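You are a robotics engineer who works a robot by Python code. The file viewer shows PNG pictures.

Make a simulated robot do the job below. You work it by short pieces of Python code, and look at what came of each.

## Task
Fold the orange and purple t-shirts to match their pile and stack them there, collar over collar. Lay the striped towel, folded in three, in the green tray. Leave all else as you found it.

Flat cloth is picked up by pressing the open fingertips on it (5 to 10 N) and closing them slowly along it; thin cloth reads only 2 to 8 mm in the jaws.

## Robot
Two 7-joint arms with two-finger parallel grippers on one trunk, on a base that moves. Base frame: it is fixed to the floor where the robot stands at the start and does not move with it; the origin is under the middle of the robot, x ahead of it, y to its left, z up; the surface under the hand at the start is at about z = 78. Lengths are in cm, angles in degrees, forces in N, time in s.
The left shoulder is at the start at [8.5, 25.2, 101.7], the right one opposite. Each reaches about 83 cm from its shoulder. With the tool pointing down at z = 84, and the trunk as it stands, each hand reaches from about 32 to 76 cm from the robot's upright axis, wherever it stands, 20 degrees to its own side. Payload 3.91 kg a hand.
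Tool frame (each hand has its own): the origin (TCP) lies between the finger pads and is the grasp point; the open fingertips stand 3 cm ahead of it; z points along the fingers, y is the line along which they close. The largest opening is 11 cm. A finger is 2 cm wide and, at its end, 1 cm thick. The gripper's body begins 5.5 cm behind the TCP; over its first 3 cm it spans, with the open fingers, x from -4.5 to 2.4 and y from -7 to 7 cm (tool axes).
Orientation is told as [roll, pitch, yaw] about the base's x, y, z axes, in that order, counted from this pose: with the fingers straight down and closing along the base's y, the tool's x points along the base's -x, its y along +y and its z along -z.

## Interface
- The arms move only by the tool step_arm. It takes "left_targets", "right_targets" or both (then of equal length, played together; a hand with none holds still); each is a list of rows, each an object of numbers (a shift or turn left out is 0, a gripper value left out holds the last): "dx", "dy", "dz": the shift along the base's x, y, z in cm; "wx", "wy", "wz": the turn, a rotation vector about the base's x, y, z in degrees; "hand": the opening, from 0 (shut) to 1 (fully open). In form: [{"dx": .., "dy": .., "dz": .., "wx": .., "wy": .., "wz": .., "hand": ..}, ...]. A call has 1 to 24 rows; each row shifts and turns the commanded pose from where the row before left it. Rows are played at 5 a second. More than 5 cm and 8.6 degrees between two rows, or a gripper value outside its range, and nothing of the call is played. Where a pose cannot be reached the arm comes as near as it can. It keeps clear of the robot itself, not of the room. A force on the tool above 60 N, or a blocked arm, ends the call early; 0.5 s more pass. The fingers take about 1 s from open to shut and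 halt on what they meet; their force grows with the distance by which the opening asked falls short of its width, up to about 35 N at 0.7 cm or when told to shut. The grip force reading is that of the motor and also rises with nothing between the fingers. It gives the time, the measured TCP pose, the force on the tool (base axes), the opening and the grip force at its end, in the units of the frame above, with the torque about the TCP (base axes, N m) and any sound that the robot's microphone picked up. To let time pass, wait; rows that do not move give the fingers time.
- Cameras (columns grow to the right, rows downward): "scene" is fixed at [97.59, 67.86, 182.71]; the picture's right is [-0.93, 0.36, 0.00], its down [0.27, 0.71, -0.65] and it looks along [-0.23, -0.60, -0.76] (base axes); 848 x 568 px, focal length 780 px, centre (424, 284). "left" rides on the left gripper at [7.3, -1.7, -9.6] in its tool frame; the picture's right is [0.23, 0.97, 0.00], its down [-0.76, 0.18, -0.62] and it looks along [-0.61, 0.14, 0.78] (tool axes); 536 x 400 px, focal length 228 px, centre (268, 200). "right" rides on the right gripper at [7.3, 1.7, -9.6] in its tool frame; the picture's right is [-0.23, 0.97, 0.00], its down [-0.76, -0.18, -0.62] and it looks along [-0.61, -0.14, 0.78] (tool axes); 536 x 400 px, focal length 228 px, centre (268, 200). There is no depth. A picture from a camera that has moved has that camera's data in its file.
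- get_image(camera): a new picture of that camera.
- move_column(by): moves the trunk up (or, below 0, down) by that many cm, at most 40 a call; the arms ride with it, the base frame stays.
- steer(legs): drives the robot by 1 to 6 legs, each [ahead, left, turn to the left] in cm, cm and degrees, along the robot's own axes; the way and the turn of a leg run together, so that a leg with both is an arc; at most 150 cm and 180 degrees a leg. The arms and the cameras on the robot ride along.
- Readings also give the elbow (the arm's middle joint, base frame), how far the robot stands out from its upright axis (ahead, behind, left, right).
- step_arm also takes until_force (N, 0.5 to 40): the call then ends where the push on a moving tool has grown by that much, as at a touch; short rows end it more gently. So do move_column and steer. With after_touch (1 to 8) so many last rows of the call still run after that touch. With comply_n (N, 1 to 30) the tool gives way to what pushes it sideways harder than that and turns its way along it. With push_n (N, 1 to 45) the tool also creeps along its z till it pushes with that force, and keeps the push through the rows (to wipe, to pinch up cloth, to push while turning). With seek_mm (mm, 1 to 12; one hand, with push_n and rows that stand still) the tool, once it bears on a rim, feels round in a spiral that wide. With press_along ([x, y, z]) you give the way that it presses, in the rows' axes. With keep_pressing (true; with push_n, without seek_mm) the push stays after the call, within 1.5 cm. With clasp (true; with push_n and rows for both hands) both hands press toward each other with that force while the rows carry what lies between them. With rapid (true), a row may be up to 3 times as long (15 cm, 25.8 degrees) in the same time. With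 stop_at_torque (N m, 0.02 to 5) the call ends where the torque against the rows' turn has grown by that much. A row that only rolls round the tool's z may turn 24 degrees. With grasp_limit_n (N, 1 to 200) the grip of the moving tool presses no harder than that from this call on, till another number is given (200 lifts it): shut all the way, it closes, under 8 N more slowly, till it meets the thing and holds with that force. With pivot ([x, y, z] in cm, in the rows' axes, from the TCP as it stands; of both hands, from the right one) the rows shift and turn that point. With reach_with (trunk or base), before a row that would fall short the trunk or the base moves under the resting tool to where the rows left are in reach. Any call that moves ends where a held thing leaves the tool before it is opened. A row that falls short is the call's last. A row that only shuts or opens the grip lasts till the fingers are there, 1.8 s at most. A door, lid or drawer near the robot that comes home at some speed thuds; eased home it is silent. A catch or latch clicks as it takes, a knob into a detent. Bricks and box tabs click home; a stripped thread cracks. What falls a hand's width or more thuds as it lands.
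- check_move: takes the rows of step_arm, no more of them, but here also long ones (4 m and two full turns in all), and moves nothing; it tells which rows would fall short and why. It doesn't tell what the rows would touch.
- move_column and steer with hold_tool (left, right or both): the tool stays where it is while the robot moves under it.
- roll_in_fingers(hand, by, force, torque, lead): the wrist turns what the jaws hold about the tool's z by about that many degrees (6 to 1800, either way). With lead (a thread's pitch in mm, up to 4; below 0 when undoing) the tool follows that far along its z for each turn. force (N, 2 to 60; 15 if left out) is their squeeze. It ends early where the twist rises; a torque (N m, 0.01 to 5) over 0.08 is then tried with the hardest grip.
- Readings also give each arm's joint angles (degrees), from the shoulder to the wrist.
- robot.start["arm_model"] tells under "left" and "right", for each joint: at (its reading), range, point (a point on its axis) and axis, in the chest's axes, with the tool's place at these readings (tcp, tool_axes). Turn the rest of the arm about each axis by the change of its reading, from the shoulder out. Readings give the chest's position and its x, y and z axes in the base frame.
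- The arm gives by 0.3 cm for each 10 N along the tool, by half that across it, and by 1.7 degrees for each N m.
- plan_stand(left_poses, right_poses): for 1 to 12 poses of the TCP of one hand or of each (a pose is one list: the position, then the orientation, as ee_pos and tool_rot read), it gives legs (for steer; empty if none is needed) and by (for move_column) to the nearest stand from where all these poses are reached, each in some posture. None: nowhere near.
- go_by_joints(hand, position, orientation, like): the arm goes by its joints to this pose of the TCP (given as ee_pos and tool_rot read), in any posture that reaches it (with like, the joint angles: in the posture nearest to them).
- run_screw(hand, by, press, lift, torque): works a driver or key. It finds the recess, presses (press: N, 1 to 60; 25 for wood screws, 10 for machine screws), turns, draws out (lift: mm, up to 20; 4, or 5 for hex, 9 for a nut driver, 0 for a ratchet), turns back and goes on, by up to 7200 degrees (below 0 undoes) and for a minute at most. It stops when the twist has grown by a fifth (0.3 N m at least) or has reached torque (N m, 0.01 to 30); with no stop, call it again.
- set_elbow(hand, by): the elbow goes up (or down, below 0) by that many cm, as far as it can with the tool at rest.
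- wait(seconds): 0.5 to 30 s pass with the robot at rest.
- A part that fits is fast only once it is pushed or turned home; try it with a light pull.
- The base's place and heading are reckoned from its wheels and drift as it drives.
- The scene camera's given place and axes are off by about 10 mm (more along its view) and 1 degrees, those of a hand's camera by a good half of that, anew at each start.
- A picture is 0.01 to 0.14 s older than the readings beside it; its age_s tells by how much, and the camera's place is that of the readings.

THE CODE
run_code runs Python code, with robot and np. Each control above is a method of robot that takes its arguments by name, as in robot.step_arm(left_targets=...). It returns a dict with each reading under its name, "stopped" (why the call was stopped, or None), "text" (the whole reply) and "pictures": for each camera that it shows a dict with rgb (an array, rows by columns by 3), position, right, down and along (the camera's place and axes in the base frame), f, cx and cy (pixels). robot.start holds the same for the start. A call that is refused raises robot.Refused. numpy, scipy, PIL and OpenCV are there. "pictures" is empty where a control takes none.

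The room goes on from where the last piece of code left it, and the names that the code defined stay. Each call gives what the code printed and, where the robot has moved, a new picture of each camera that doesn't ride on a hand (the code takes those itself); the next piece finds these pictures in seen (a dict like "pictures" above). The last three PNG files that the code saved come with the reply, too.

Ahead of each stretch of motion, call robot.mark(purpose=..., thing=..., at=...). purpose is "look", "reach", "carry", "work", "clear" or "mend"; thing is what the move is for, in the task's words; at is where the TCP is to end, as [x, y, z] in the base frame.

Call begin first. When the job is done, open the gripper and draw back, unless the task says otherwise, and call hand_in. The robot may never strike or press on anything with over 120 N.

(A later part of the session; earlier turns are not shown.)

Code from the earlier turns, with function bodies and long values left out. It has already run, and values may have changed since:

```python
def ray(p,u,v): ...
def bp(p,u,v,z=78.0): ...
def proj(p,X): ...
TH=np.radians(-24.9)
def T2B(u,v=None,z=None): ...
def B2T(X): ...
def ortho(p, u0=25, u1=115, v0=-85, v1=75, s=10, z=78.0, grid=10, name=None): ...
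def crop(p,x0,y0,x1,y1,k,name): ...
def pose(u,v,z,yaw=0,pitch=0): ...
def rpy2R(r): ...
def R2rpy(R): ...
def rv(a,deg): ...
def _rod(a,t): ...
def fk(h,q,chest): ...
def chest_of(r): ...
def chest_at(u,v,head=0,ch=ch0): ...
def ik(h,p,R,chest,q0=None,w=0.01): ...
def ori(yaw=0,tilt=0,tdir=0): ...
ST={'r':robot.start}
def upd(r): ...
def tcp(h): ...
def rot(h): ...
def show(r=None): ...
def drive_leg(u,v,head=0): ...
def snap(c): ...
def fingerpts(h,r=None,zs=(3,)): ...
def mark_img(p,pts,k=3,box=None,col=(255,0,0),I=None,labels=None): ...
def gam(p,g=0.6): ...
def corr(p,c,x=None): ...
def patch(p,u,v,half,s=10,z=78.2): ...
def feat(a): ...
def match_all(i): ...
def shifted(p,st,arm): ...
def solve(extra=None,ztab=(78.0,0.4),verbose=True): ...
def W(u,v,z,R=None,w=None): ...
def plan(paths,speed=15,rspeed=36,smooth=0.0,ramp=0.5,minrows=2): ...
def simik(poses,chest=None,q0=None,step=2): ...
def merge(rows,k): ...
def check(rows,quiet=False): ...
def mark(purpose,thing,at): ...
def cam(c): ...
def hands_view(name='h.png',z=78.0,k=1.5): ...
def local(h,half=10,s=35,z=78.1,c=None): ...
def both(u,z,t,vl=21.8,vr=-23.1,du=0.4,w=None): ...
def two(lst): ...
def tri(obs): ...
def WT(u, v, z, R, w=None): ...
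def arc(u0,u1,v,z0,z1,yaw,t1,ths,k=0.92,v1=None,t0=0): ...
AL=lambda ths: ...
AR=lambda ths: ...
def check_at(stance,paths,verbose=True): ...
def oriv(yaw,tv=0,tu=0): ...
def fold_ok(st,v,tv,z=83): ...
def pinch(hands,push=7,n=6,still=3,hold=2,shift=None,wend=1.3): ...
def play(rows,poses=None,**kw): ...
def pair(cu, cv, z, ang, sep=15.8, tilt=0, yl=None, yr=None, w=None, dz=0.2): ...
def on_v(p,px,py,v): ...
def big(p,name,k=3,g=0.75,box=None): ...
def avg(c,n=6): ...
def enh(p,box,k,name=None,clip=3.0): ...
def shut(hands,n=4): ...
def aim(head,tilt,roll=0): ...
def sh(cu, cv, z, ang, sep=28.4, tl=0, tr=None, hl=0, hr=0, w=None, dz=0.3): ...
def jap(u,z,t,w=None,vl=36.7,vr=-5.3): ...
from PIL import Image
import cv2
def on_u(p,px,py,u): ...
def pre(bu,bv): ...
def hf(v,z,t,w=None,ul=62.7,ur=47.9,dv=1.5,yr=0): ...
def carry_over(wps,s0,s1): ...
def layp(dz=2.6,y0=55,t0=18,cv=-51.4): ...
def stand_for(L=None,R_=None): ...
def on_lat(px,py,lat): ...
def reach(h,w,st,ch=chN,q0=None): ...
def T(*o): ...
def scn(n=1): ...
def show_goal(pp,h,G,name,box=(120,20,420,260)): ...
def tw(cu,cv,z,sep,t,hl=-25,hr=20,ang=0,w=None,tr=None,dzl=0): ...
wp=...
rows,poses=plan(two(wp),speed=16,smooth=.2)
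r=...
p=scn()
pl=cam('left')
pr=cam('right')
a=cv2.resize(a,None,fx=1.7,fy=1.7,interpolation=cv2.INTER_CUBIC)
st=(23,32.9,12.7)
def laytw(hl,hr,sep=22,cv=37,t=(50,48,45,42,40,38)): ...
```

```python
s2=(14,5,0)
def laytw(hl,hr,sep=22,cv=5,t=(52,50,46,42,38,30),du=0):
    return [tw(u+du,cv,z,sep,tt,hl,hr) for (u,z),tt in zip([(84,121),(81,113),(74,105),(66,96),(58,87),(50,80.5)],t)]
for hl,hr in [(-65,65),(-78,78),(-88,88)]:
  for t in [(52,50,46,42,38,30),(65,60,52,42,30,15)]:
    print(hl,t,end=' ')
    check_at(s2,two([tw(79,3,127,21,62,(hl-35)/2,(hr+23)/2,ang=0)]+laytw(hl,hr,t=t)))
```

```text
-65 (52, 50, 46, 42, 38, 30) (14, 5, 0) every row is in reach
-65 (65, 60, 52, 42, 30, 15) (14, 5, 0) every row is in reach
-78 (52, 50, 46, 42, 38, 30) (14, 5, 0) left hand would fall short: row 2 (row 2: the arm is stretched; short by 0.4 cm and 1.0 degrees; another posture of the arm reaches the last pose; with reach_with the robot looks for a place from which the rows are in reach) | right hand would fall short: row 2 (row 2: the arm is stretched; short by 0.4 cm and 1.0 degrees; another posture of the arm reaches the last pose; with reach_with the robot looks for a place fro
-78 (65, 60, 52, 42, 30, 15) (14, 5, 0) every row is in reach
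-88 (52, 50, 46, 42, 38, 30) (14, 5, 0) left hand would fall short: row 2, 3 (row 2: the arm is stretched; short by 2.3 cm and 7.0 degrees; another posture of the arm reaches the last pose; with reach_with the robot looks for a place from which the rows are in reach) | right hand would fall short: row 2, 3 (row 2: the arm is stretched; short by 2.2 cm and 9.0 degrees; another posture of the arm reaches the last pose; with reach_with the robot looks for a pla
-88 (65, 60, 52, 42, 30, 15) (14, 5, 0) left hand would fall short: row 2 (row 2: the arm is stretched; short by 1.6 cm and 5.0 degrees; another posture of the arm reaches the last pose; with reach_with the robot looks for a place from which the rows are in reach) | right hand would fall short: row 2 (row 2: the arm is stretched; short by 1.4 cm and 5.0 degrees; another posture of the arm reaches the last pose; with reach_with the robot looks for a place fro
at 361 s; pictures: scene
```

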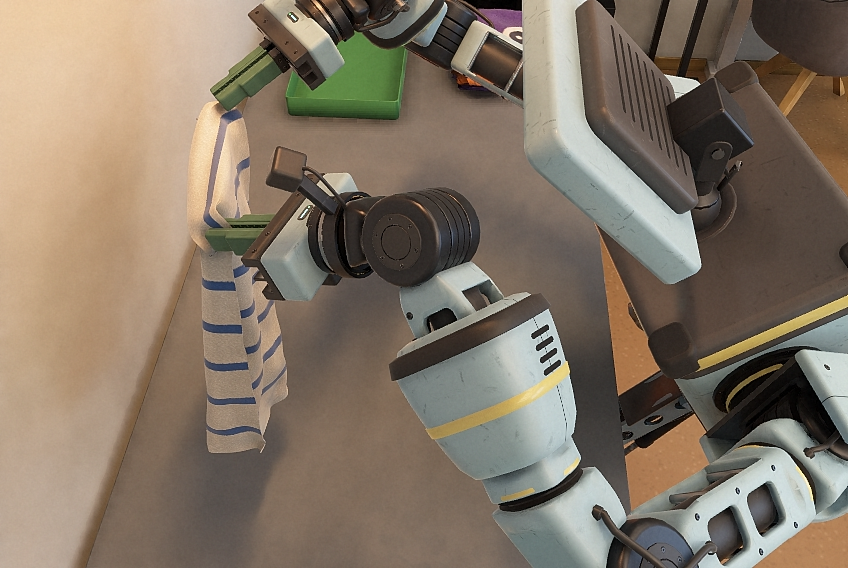

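```python
r=upd(robot.steer(legs=[drive_leg(14,5,0)]))
show()
b=ST['r']['robot x, y, heading']; bT=B2T([b[0],b[1],0]); hd=b[2]-np.degrees(TH)
cv=float(bT[1]); du=float(bT[0]-14)
wp=[tw(79+du,cv-2,128,21.0,66,-56,50,ang=hd),tw(82+du,cv,123,21.8,65,-78,78,ang=hd/2)]
rows,poses=plan(two(wp),speed=10,rspeed=34,smooth=.2)
simik(poses)
r=check(rows)
if 'every row' in r['text']:
    r=play(rows,poses)
show()
p=scn()
enh(p,(180,0,400,330),3,'e.png',2.0)
pl=cam('left'); pr=cam('right')
a=np.hstack([pl['rgb'],pr['rgb']]); a=cv2.resize(a,None,fx=1.7,fy=1.7,interpolation=cv2.INTER_CUBIC)
Image.fromarray(a).save('h2.png')
```

```text
t 364.5 stopped None base T [13.3  4.6] head 0.0 chest [19.04, -3.35, 110.44]
  left T [ 73.72  11.38 132.15] rpy [-0.1, 68.1, 121.0] F [-0.3 -3.   1.1] w 0.32 g 10.5 q [141.5, 29.2, -66.1, 89.5, -105.9, 65.1, 33.6]
  right T [ 73.53 -12.15 132.04] rpy [0.0, 68.0, 178.2] F [-1.6  3.  -0.6] w 0.4 g 5.2 q [136.8, 39.6, -58.0, 95.9, -111.1, 74.5, 34.6]
left rows 11 end q [128.  21. -48.  45. -67.  84. -46.] elbow [ 52.  40. 116.] bad []
right rows 11 end q [126.  21. -43.  46. -71.  86. -45.] elbow [ 52. -30. 115.] bad []
check(k=1): every row is in reach
t 367.5 stopped None base T [13.3  4.6] head 0.0 chest [19.05, -3.32, 110.44]
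  left T [ 80.69  18.08 124.2 ] rpy [0.5, 65.1, 77.4] F [ 0.7 -3.3  1. ] w 0.3 g 10.2 q [128.3, 21.3, -50.2, 45.0, -64.8, 82.9, -46.1]
  right T [ 80.72  -8.79 124.23] rpy [0.4, 65.1, -126.2] F [-1.5  3.6 -0.1] w 0.2 g 35.4 q [126.9, 21.4, -45.5, 45.3, -68.7, 85.1, -45.9]
at 368 s; pictures: scene, e.png, h2.png
```

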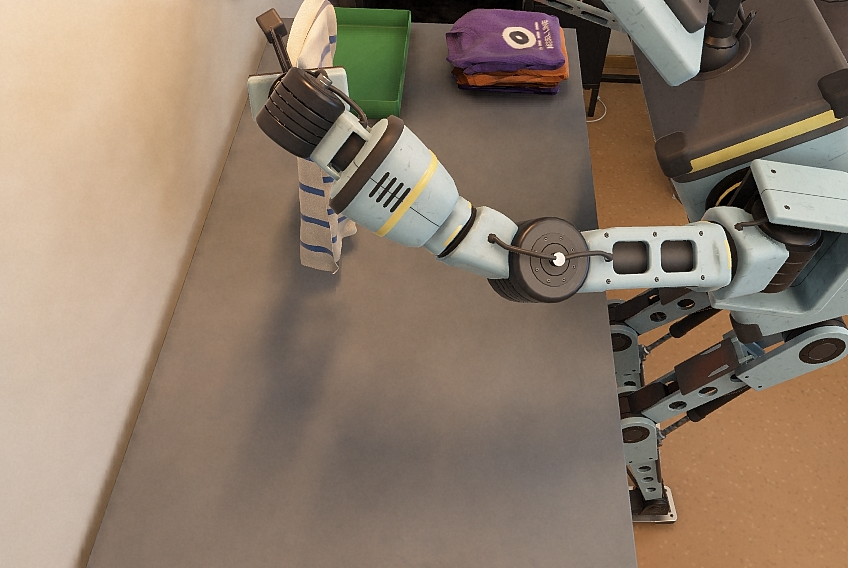

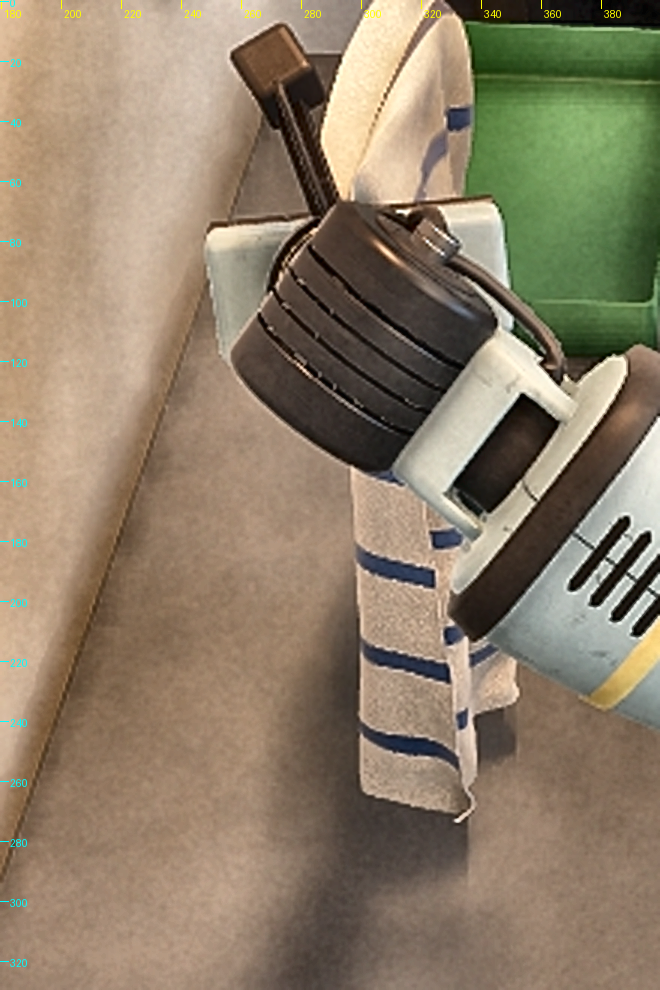

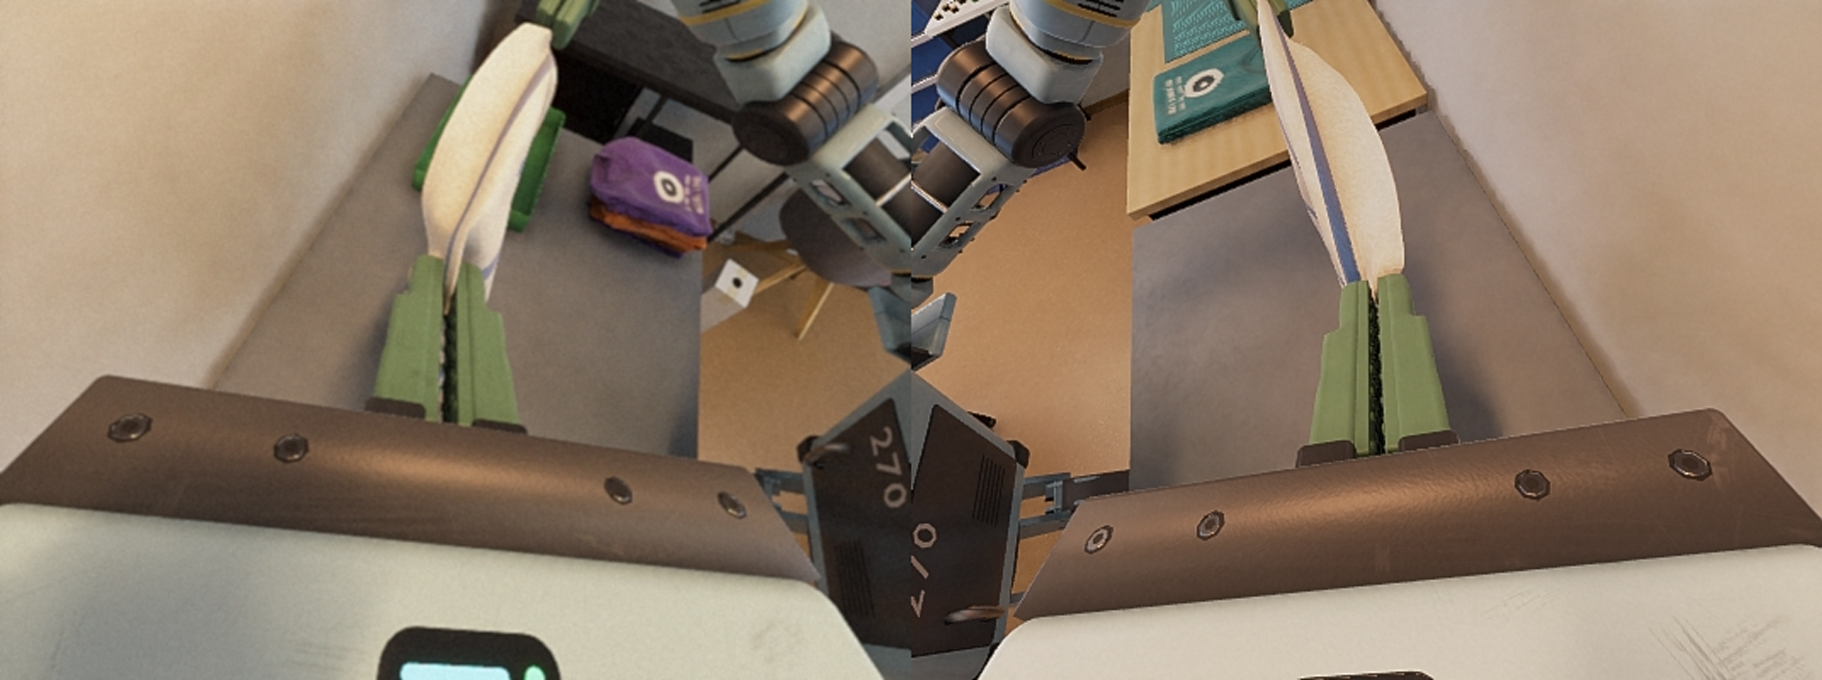

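```python
for v in (12,14,16,18): print(v,[np.round(on_v(p,*px,v),1)[[0,2]].tolist() for px in [(324,192),(329,224),(332,252),(335,271),(299,263)]])
for v in (-2,2,6,10): print(v,np.round(on_v(p,352,233,v),1))
```

```text
12 [[81.5, 99.7], [81.3, 92.8], [81.5, 86.1], [81.4, 81.3], [87.4, 82.9]]
14 [[81.0, 101.6], [80.9, 94.8], [81.0, 88.3], [80.9, 83.6], [86.8, 85.2]]
16 [[80.5, 103.5], [80.4, 96.9], [80.5, 90.5], [80.4, 85.9], [86.2, 87.5]]
18 [[80.0, 105.4], [79.9, 98.9], [80.0, 92.7], [79.9, 88.3], [85.6, 89.8]]
-2 [80.5 -2.  76.3]
2 [79.7  2.  80.5]
6 [78.9  6.  84.7]
10 [78.2 10.  88.8]
at 368 s; pictures: none, as the robot has not moved
```

```python
def laytw(uend,tend,hend=80,sep=21.4):
    P=[(85,118,62,74),(84,114.5,60,75),(77,107.5,54,77),(68,99,46,78),(58,90,38,79),(50,83.5,tend+4,hend),(uend,80.3,tend,hend)]
    return [tw(u,cv,z,sep,t,-h,h) for u,z,t,h in P]
for uend,tend,hend in [(44,30,85),(44,20,85),(45.5,30,88),(47,25,85)]:
    print(uend,tend,hend,end=' '); check_at((13.3,4.6,0),two(laytw(uend,tend,hend)))
```

```text
44 30 85 (13.3, 4.6, 0) left hand would fall short: row 7 (row 7: joint 4 at its end (1 is at the shoulder); short by 0.9 cm and 1.0 degrees; the last pose is in reach with the trunk moved by 5.0 cm; with reach_with the robot looks for a place from which the rows are in reach) | right hand would fall short: row 7 (row 7: joint 4 at its end (1 is at the shoulder); short by 1.2 cm and 1.0 degrees; the last pose is in reach with the trunk moved 
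44 20 85 (13.3, 4.6, 0) right hand would fall short: row 7 (row 7: joint 4 at its end (1 is at the shoulder); short by 0.8 cm and 0.0 degrees; the last pose is in reach with the trunk moved by 5.0 cm; with reach_with the robot looks for a place from which the rows are in reach)
45.5 30 88 (13.3, 4.6, 0) every row is in reach
47 25 85 (13.3, 4.6, 0) every row is in reach
at 369 s; pictures: scene
```

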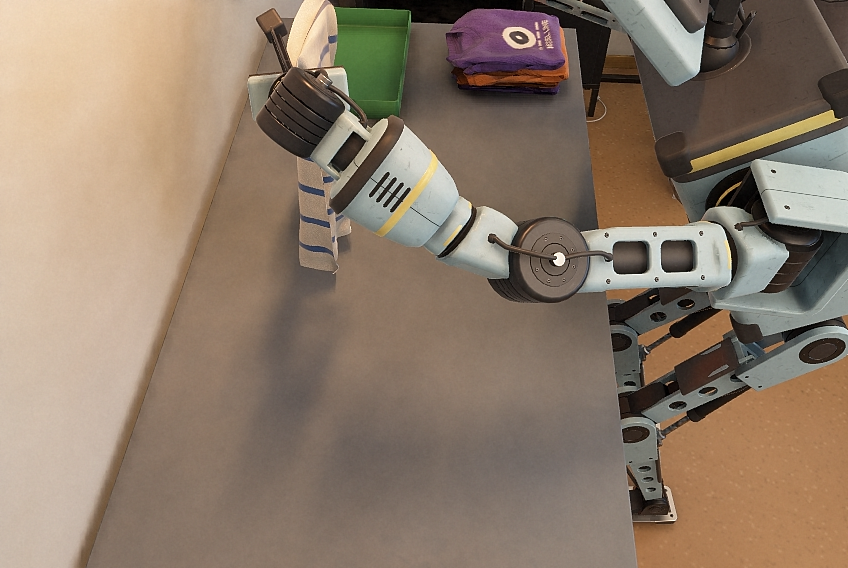

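```python
wp=laytw(45.5,30,88)
rows,poses=plan(two(wp),speed=[10,10,14,15,15,13,10],smooth=.2)
simik(poses)
r=check(rows)
if 'every row' in r['text']:
    r=play(rows,poses)
show()
p=scn()
ortho(p,36,96,-25,35,15,78.5,5,'o.png')
hands_view(z=78.5)
```

```text
left rows 26 end q [  86.   56.  -77.  141. -110.   64.   -7.] elbow [38. 56. 98.] bad []
right rows 26 end q [  80.   58.  -70.  142. -110.   67.  -10.] elbow [ 37. -47.  97.] bad []
check(k=2): every row is in reach
t 374.9 stopped None base T [13.3  4.6] head 0.0 chest [19.09, -3.35, 110.37]
  left T [45.58 16.84 82.86] rpy [-0.1, 30.0, 66.8] F [ 0.4 -3.2  0.5] w 0.3 g 9.6 q [87.4, 56.4, -78.3, 141.0, -110.1, 63.8, -7.2]
  right T [45.64 -7.72 82.88] rpy [0.1, 30.1, -117.3] F [0.  3.5 0.1] w 0.2 g 35.1 q [81.0, 57.9, -71.3, 141.6, -110.0, 66.1, -9.1]
at 375 s; pictures: scene, o.png, h.png
```

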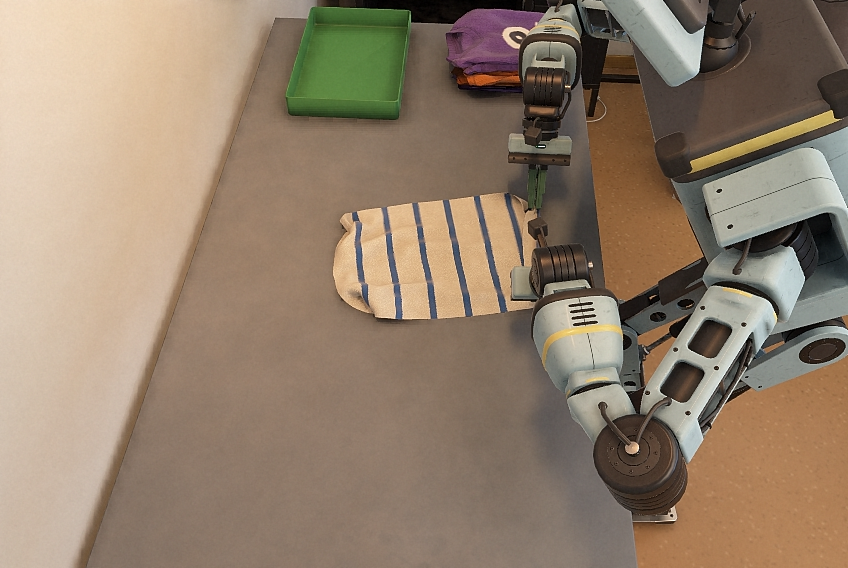

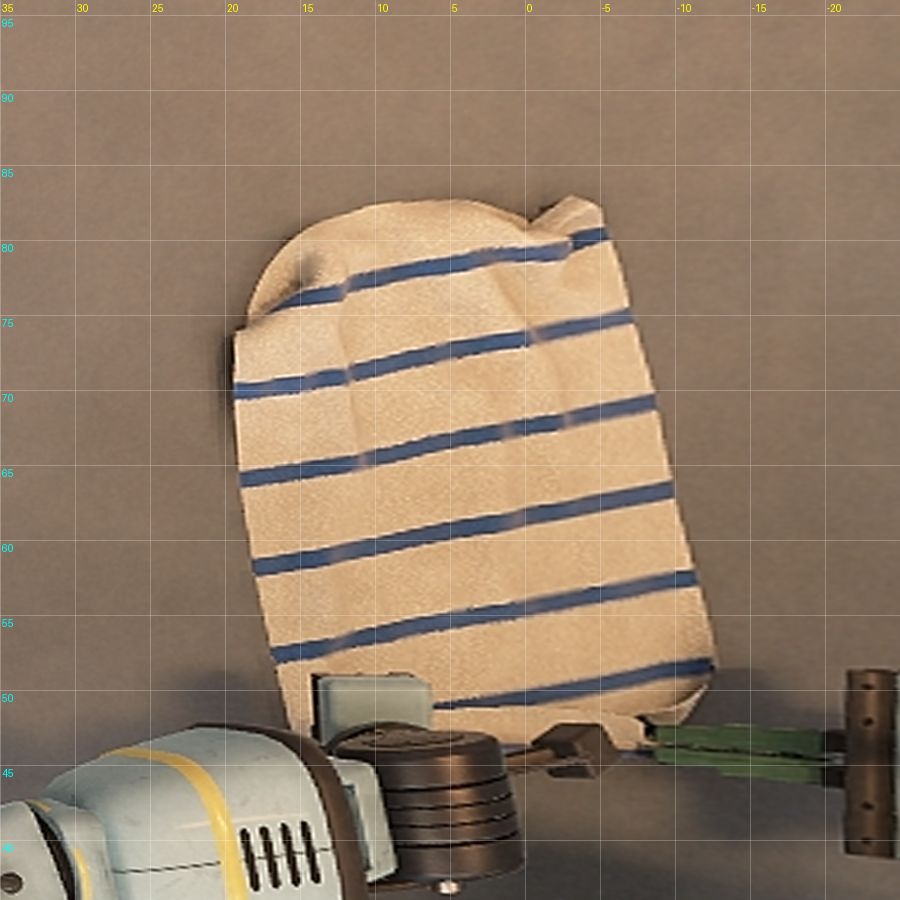

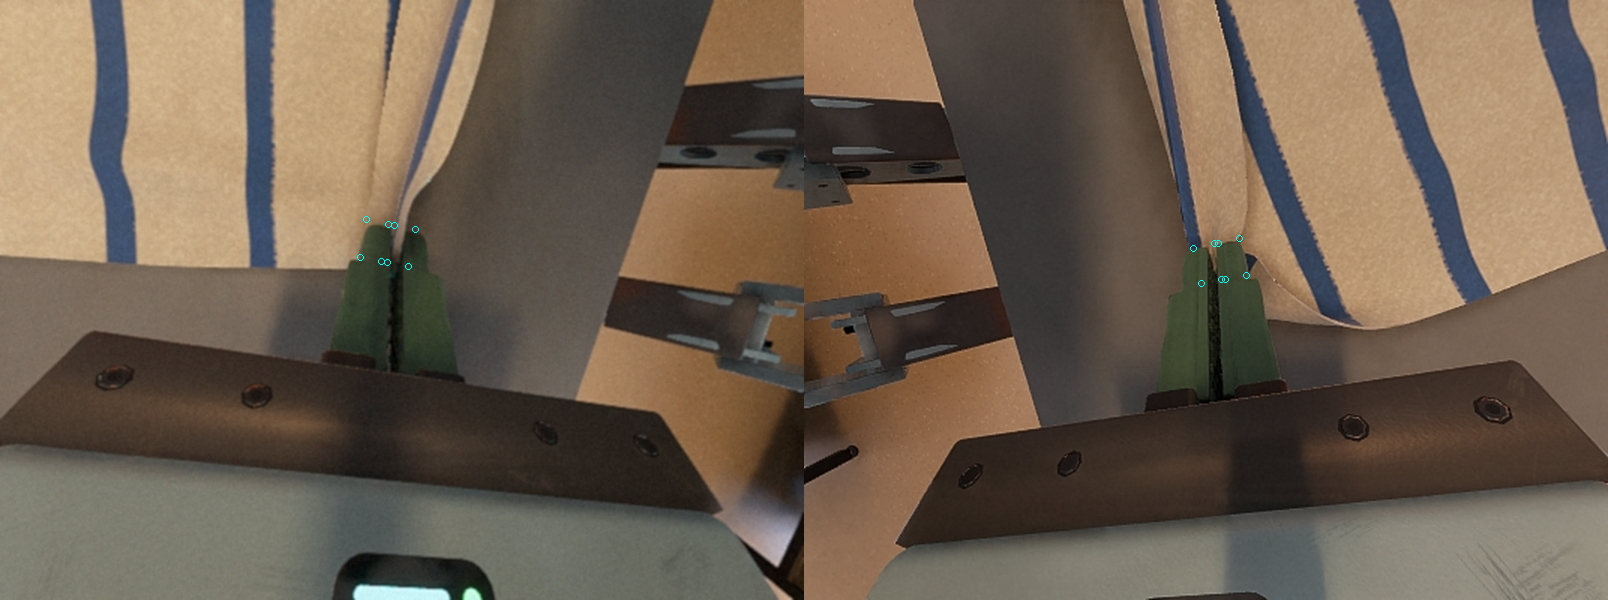

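```python
A=11
wp=[tw(45.5,cv,80.5,22,28,-88,88,w=3.0),tw(45.8,cv,84.5,25,22,-88,88,w=4.0),
    (WT(48.5,16.5,87.5,ori(97,10,-85),4.0),WT(51,-10,87.5,ori(-84,10,95),4.0)),
    (WT(50.6,15.2,85,ori(90+A),3.8),WT(55.3,-10.6,85,ori(-90+A),3.8))]
rows,poses=plan(two(wp),speed=[3,10,12,10],smooth=.12)
simik(poses)
r=check(rows)
if 'every row' in r['text']:
    mark('reach','striped towel',wp[-1][0][0])
    r=play(rows,poses)
show()
p=scn()
ortho(p,34,94,-25,35,15,78.5,5,'o.png')
hands_view(z=78.5)
```

```text
left rows 12 end q [108.  33. -82. 127. -97.  97.  14.] elbow [ 49.  46. 103.] bad []
right rows 12 end q [104.  41. -75. 122. -99. 100. -22.] elbow [ 47. -40. 102.] bad [(4, np.float64(0.5), np.float64(0.5))]
check(k=1): every row is in reach
t 378.1 stopped None base T [13.3  4.6] head 0.0 chest [19.09, -3.34, 110.35]
  left T [50.47 15.26 88.07] rpy [-0.5, 0.0, 76.3] F [ 0.2 -0.  -0.1] w 3.71 g 0.0 q [107.8, 32.8, -81.7, 127.9, -97.8, 97.7, 14.8]
  right T [ 55.15 -10.69  88.05] rpy [-0.3, -0.1, -104.0] F [-0.2  0.  -0.1] w 3.71 g 0.1 q [102.6, 41.1, -74.2, 122.6, -98.9, 100.6, -21.9]
at 378 s; pictures: scene, o.png, h.png
```

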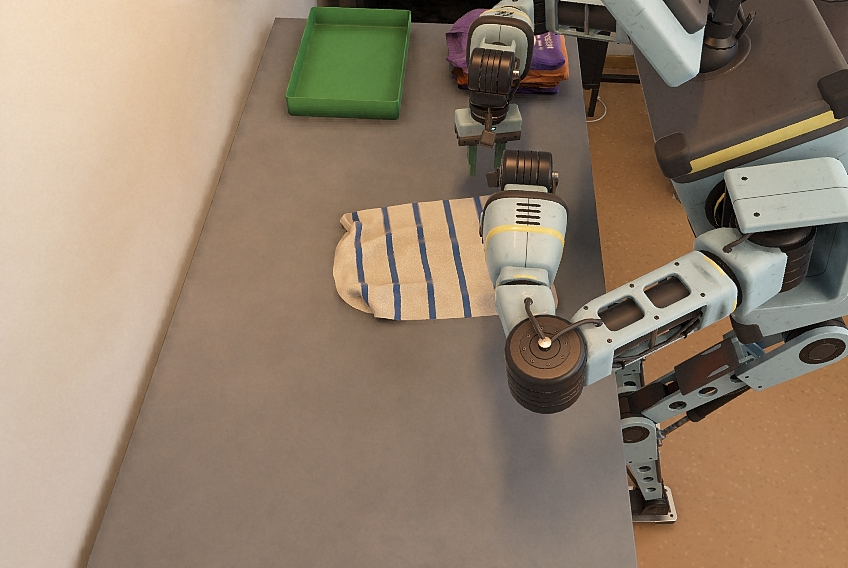

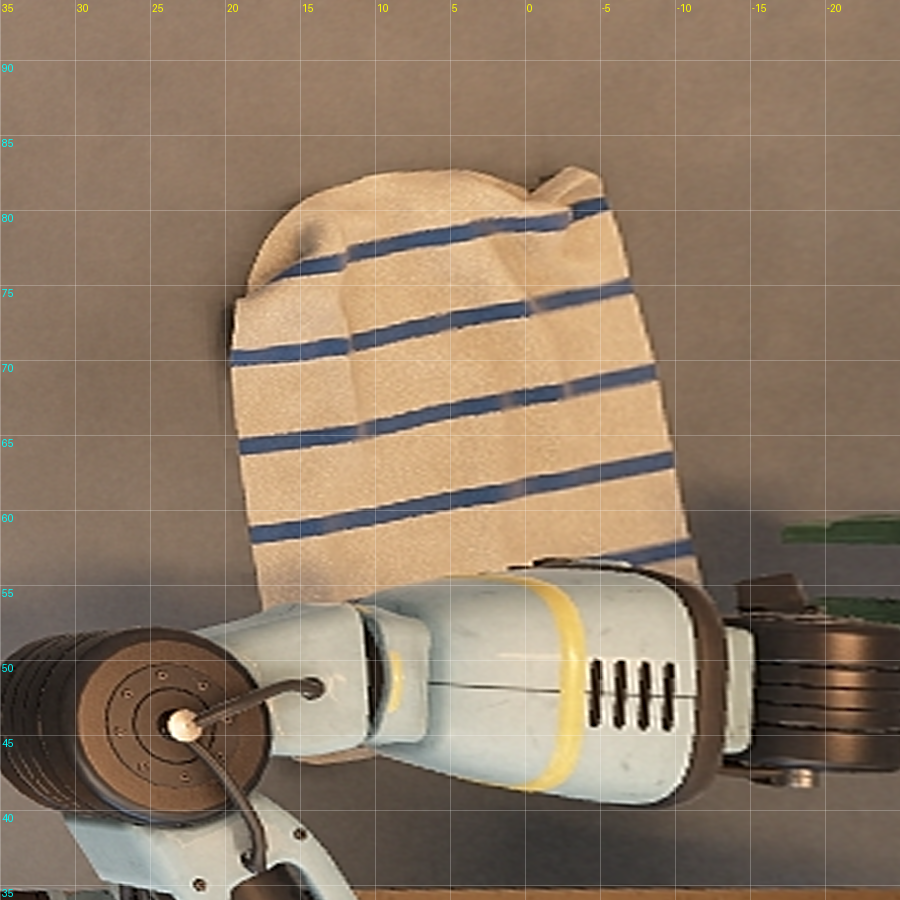

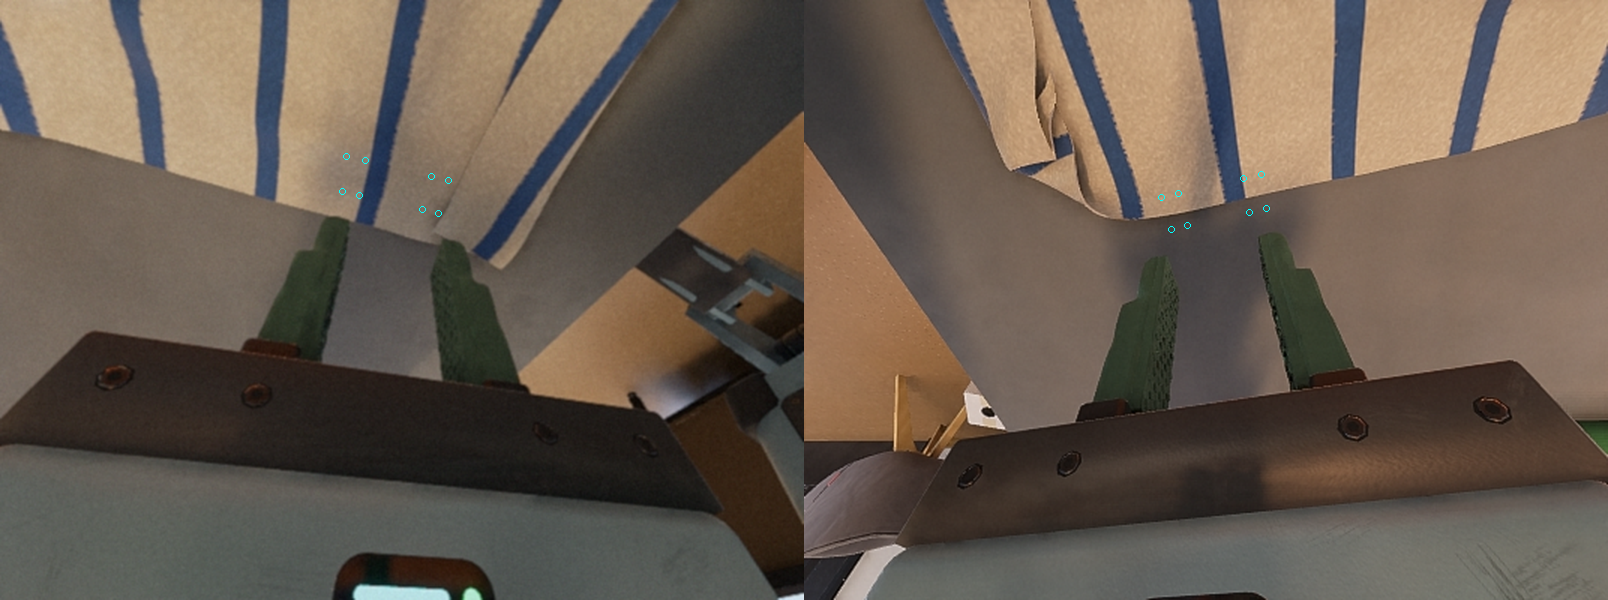

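```python
pl=avg('left',3); pr=avg('right',3)
ortho(pl,38,68,4,24,30,78.5,1,'ol.png')
ortho(pr,40,70,-18,2,30,78.7,1,'or.png')
enh(pr,(70,0,250,160),5,'e.png',2.0)
```

```text
at 378 s; pictures: ol.png, or.png, e.png
```

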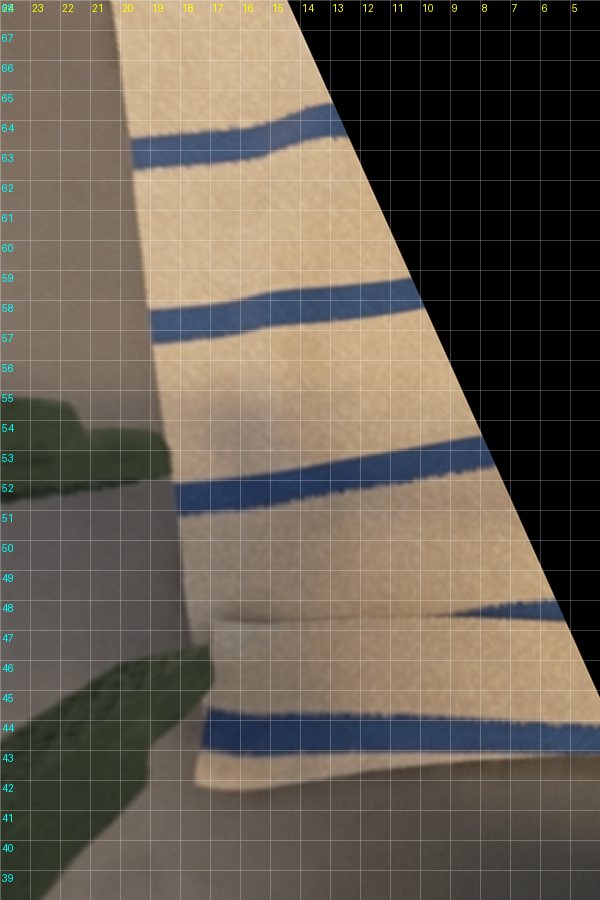

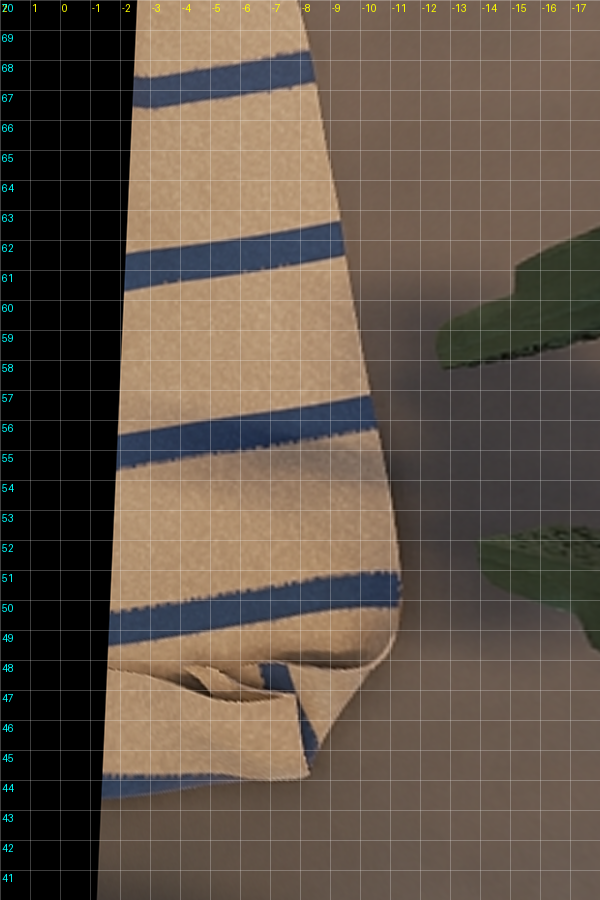

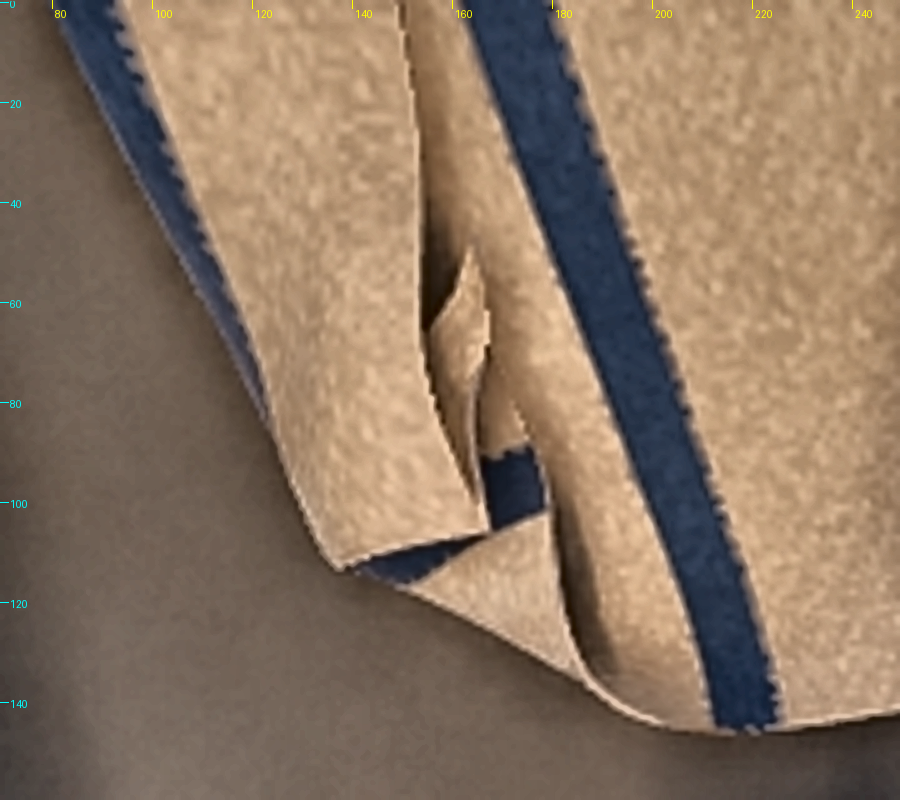

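```python
SO=np.array([-0.2,-1.85,0.])
A=9.5
G=(WT(49.85,16.6,78.8,ori(90+A),3.4),WT(54.35,-9.5,79.1,ori(-90+A),3.4))
G0=(WT(49.85,16.6,82,ori(90+A),3.4),WT(54.35,-9.5,82.3,ori(-90+A),3.4))
rows,poses=plan(two([G0,G]),speed=[8,7],ramp=.3,smooth=.08)
r=check(rows)
if 'every row' in r['text']:
    r=play(rows,poses)
    r=pinch(['left','right'],push=7,n=6,still=4,hold=3)
show()
hands_view(z=78.5)
```

```text
check(k=1): every row is in reach
t 382.8 stopped None base T [13.3  4.6] head 0.0 chest [19.0, -3.31, 110.4]
  left T [49.81 16.56 81.39] rpy [0.3, -0.2, 74.6] F [-1.4 -1.2  8.7] w 0.23 g 35.3 q [100.6, 35.6, -87.2, 127.3, -107.6, 92.8, 10.1]
  right T [54.3  -9.41 81.47] rpy [0.2, -0.2, -105.2] F [-0.  -0.2  5.6] w 0.24 g 34.7 q [96.7, 39.7, -80.1, 121.5, -108.3, 94.8, -20.0]
at 383 s; pictures: scene, h.png
```

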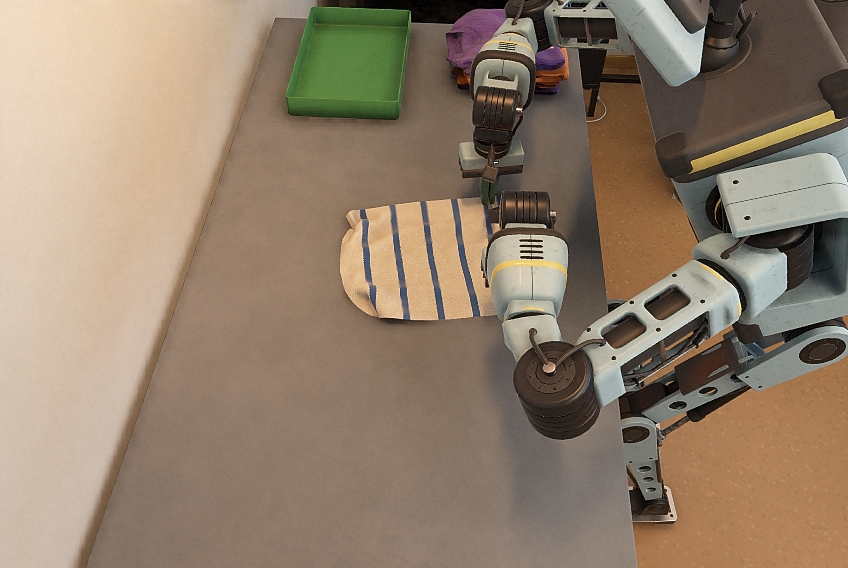

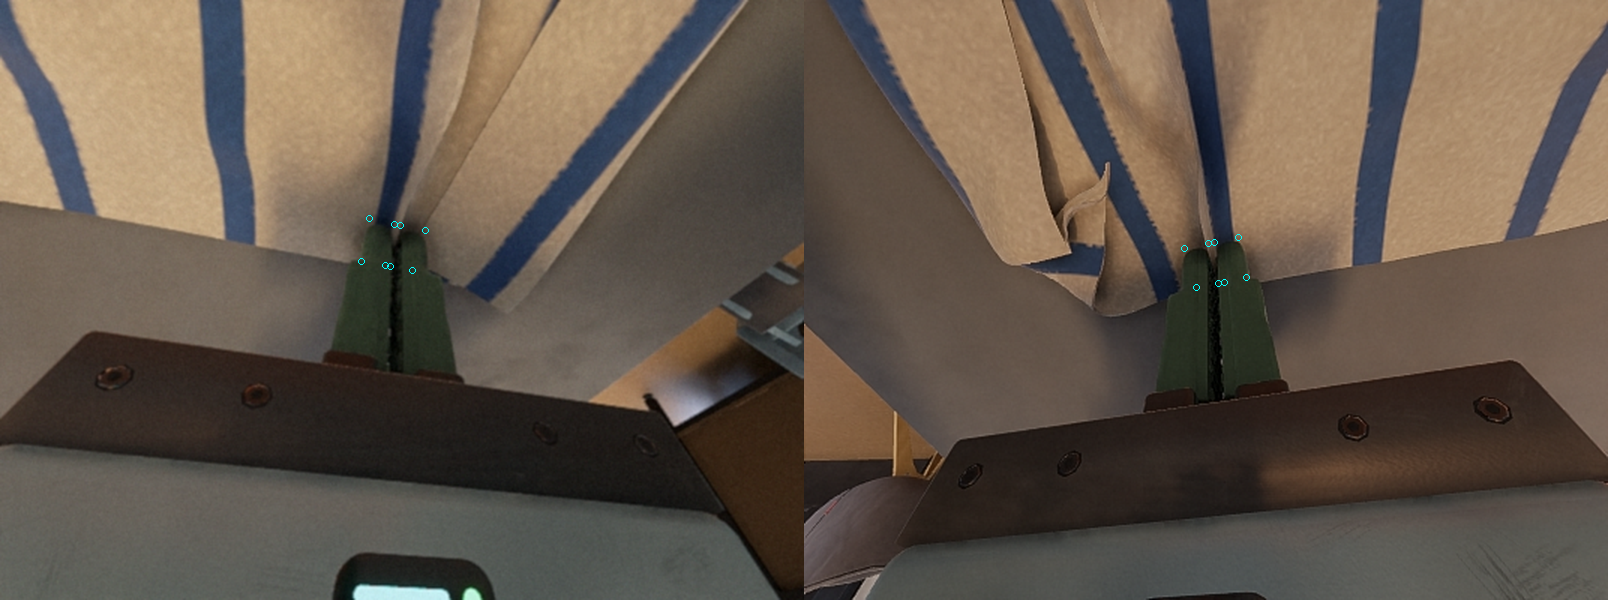

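```python
SEP=26.5
def tp(cu,cv,z,t,ang=0,w=None,sep=None,dz=0.1):
    sep=SEP if sep is None else sep
    d=np.array([-np.sin(np.radians(ang)),np.cos(np.radians(ang))])*sep/2
    return WT(cu+d[0],cv+d[1],z,ori(90+ang,t,ang),w),WT(cu-d[0],cv-d[1],z+dz,ori(-90+ang,t,ang),w)
lift=[tp(52.3,3.6,83,0,9.5),tp(55,3.8,93,3,8),tp(63,3,105,12,4),tp(77,0.5,114.5,25,0)]
check_at((13.3,4.6,0),two(lift))
s0=(13.3,4.6,0)
def laytray(cv,t=40,u0=79.3):
    return [tp(u0,cv,113,27),tp(u0,cv,106.5,27),tp(u0+7,cv,100,t-6),tp(u0+15.5,cv,93,t),tp(u0+9,cv,89,t-8),tp(u0+1.5,cv,81.5,22)]
for s3 in [(15,-47,0),(15,-50,0),(17,-48,0)]:
  for t in (32,42,50):
    print(t,end=' '); check_at(s3,two(carry_over(lift[1:],s0,s3)+laytray(-51.6,t)))
```

```text
(13.3, 4.6, 0) every row is in reach
32 (15, -47, 0) every row is in reach
42 (15, -47, 0) every row is in reach
50 (15, -47, 0) every row is in reach
32 (15, -50, 0) every row is in reach
42 (15, -50, 0) every row is in reach
50 (15, -50, 0) every row is in reach
32 (17, -48, 0) every row is in reach
42 (17, -48, 0) every row is in reach
50 (17, -48, 0) every row is in reach
at 383 s; pictures: scene
```

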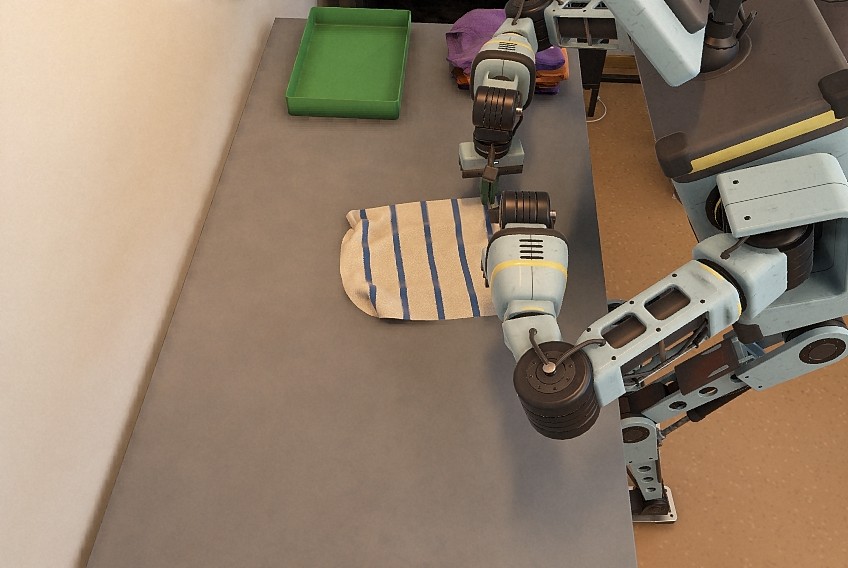

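```python
rows,poses=plan(two(lift),speed=[9,14,16,16],smooth=.25)
simik(poses)
r=check(rows)
if 'every row' in r['text']:
    mark('carry','striped towel',T2B(79.5,-38.4,84))
    r=play(rows,poses)
show()
p=scn(3)
enh(p,(260,0,440,280),4,'e.png',2.0)
pl=cam('left'); pr=cam('right')
a=np.hstack([pl['rgb'],pr['rgb']]); a=cv2.resize(a,None,fx=1.7,fy=1.7,interpolation=cv2.INTER_CUBIC)
Image.fromarray(a).save('h2.png')
```

```text
left rows 19 end q [ 139.   15.  -73.   69. -101.  101.  -38.] elbow [ 51.  36. 121.] bad []
right rows 19 end q [ 135.   26.  -67.   76. -104.  105.  -44.] elbow [ 50. -32. 118.] bad []
check(k=1): every row is in reach
t 387.1 stopped None base T [13.3  4.6] head 0.0 chest [19.05, -3.33, 110.53]
  left T [ 75.76  13.78 116.95] rpy [-25.2, -0.1, 65.0] F [-0.1 -0.   0.3] w 0.23 g 34.5 q [142.4, 15.9, -81.0, 70.2, -95.5, 96.8, -36.5]
  right T [ 75.79 -12.8  117.02] rpy [25.1, 0.3, -114.9] F [-1.3 -0.1 -1.1] w 0.23 g 35.0 q [140.7, 28.5, -78.3, 77.0, -95.9, 98.2, -42.1]
at 387 s; pictures: scene, e.png, h2.png
```

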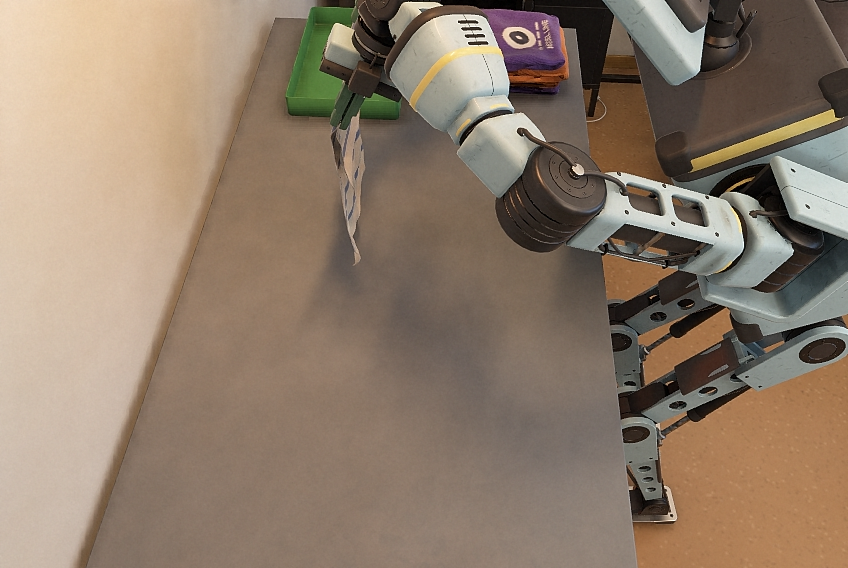

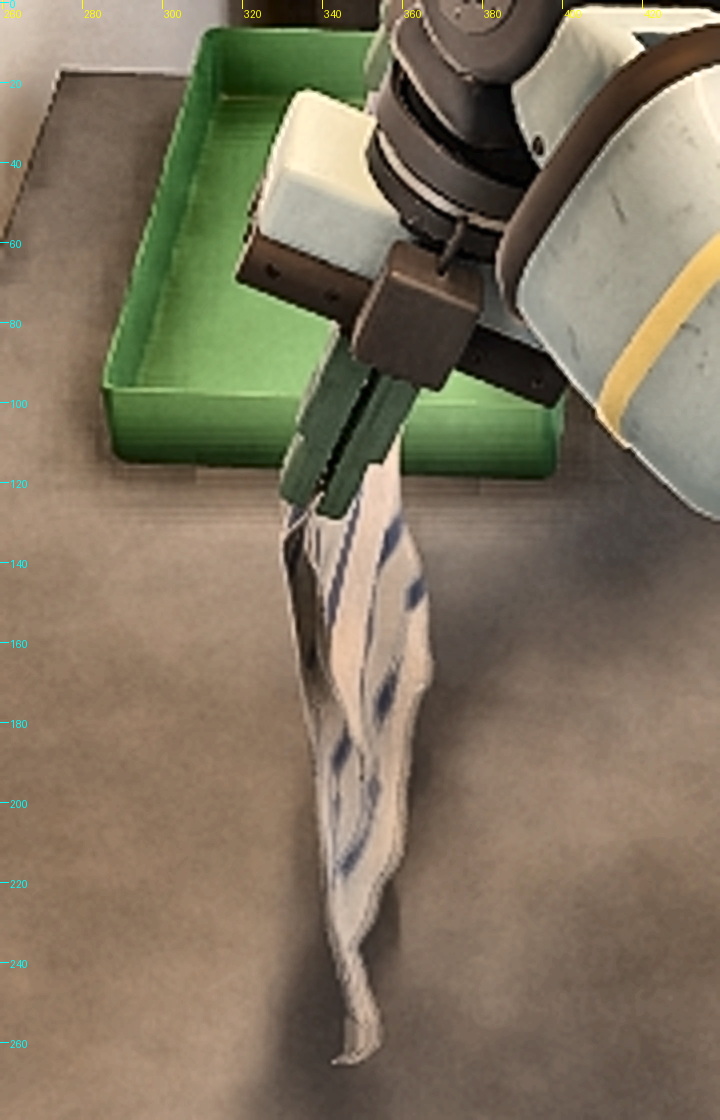

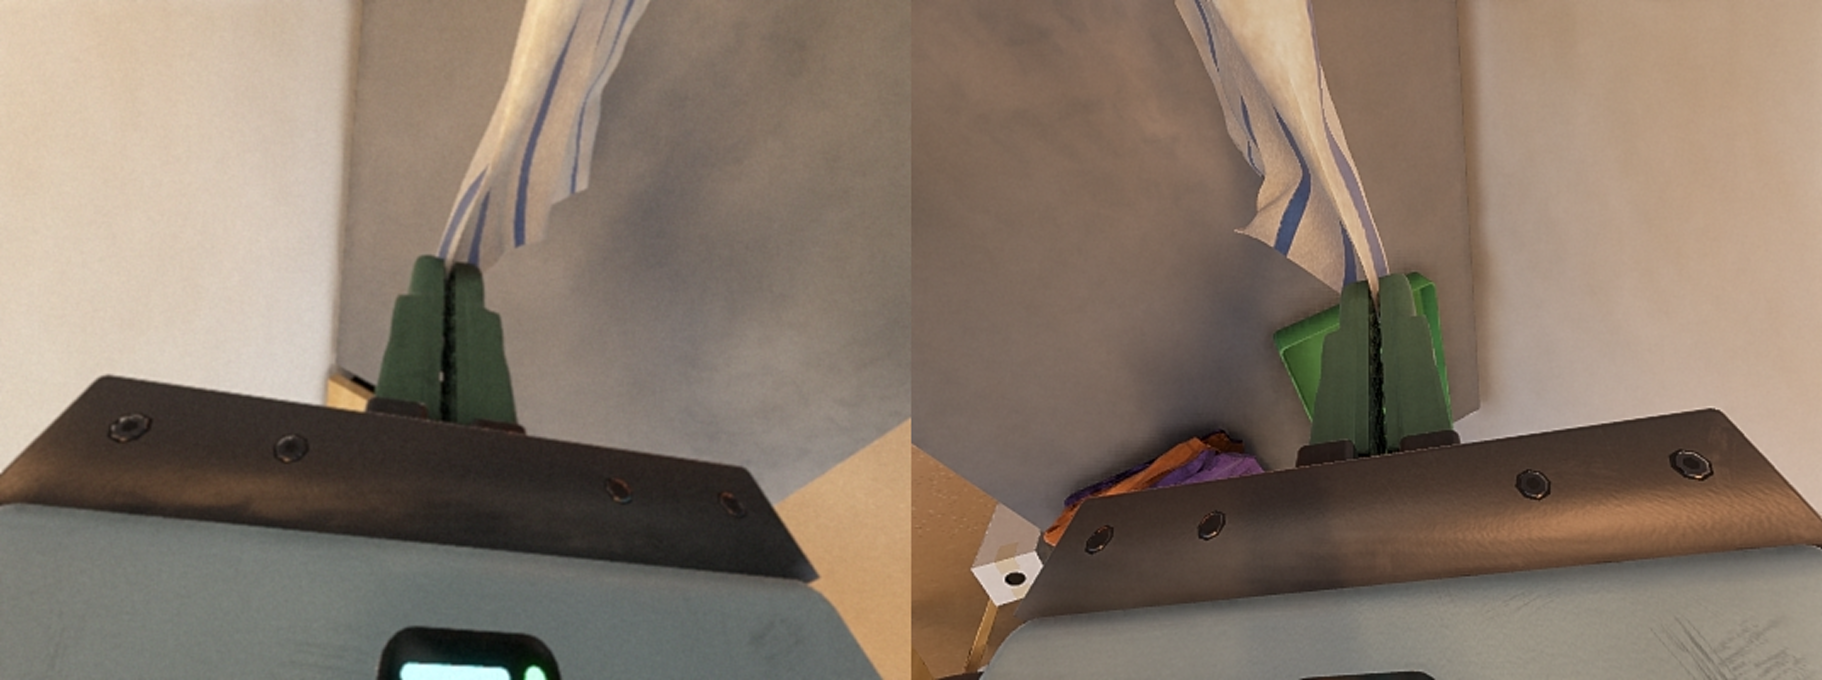

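```python
r=upd(robot.steer(legs=[drive_leg(15,-47,0)]))
print([l for l in r['text'].split('\n') if not l.startswith(('left_','right_','chest'))])
show()
p=scn(3)
enh(p,(270,0,450,135),6,'e.png',2.0)
pl=avg('left',3); pr=avg('right',3)
a=np.hstack([pl['rgb'],pr['rgb']]); a=cv2.resize(a,None,fx=1.7,fy=1.7,interpolation=cv2.INTER_CUBIC)
Image.fromarray(a).save('h2.png')
```

```text
['t: 399.4', 'trunk travel left (down, up): [-36.0, 15.5]', 'robot x, y, heading: [-5.93, -47.92, -24.9]', 'stands out: [66.0, 30.0, 39.0, 46.0]', 'stops so far: 1', "stopped in leg 1: the robot was blocked (the scanner: something stands in the base's way); the commanded pose is now the measured one"]
t 399.4 stopped stopped in leg 1: the robot was blocked (the scanner: something stands in the base's way); the commanded pose is now the measured one base T [ 14.8 -46. ] head 0.0 chest [-0.63, -50.03, 110.56]
  left T [ 77.58 -36.95 116.94] rpy [-25.2, -0.1, 65.0] F [-0.   0.3  0.1] w 0.23 g 35.0 q [142.4, 15.9, -81.0, 70.2, -95.4, 96.8, -36.5]
  right T [ 77.58 -63.53 117.  ] rpy [25.0, 0.3, -115.0] F [-0.8 -0.6 -0.8] w 0.23 g 35.1 q [140.6, 28.6, -78.3, 77.1, -95.9, 98.2, -42.0]
at 399 s; pictures: scene, e.png, h2.png
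```

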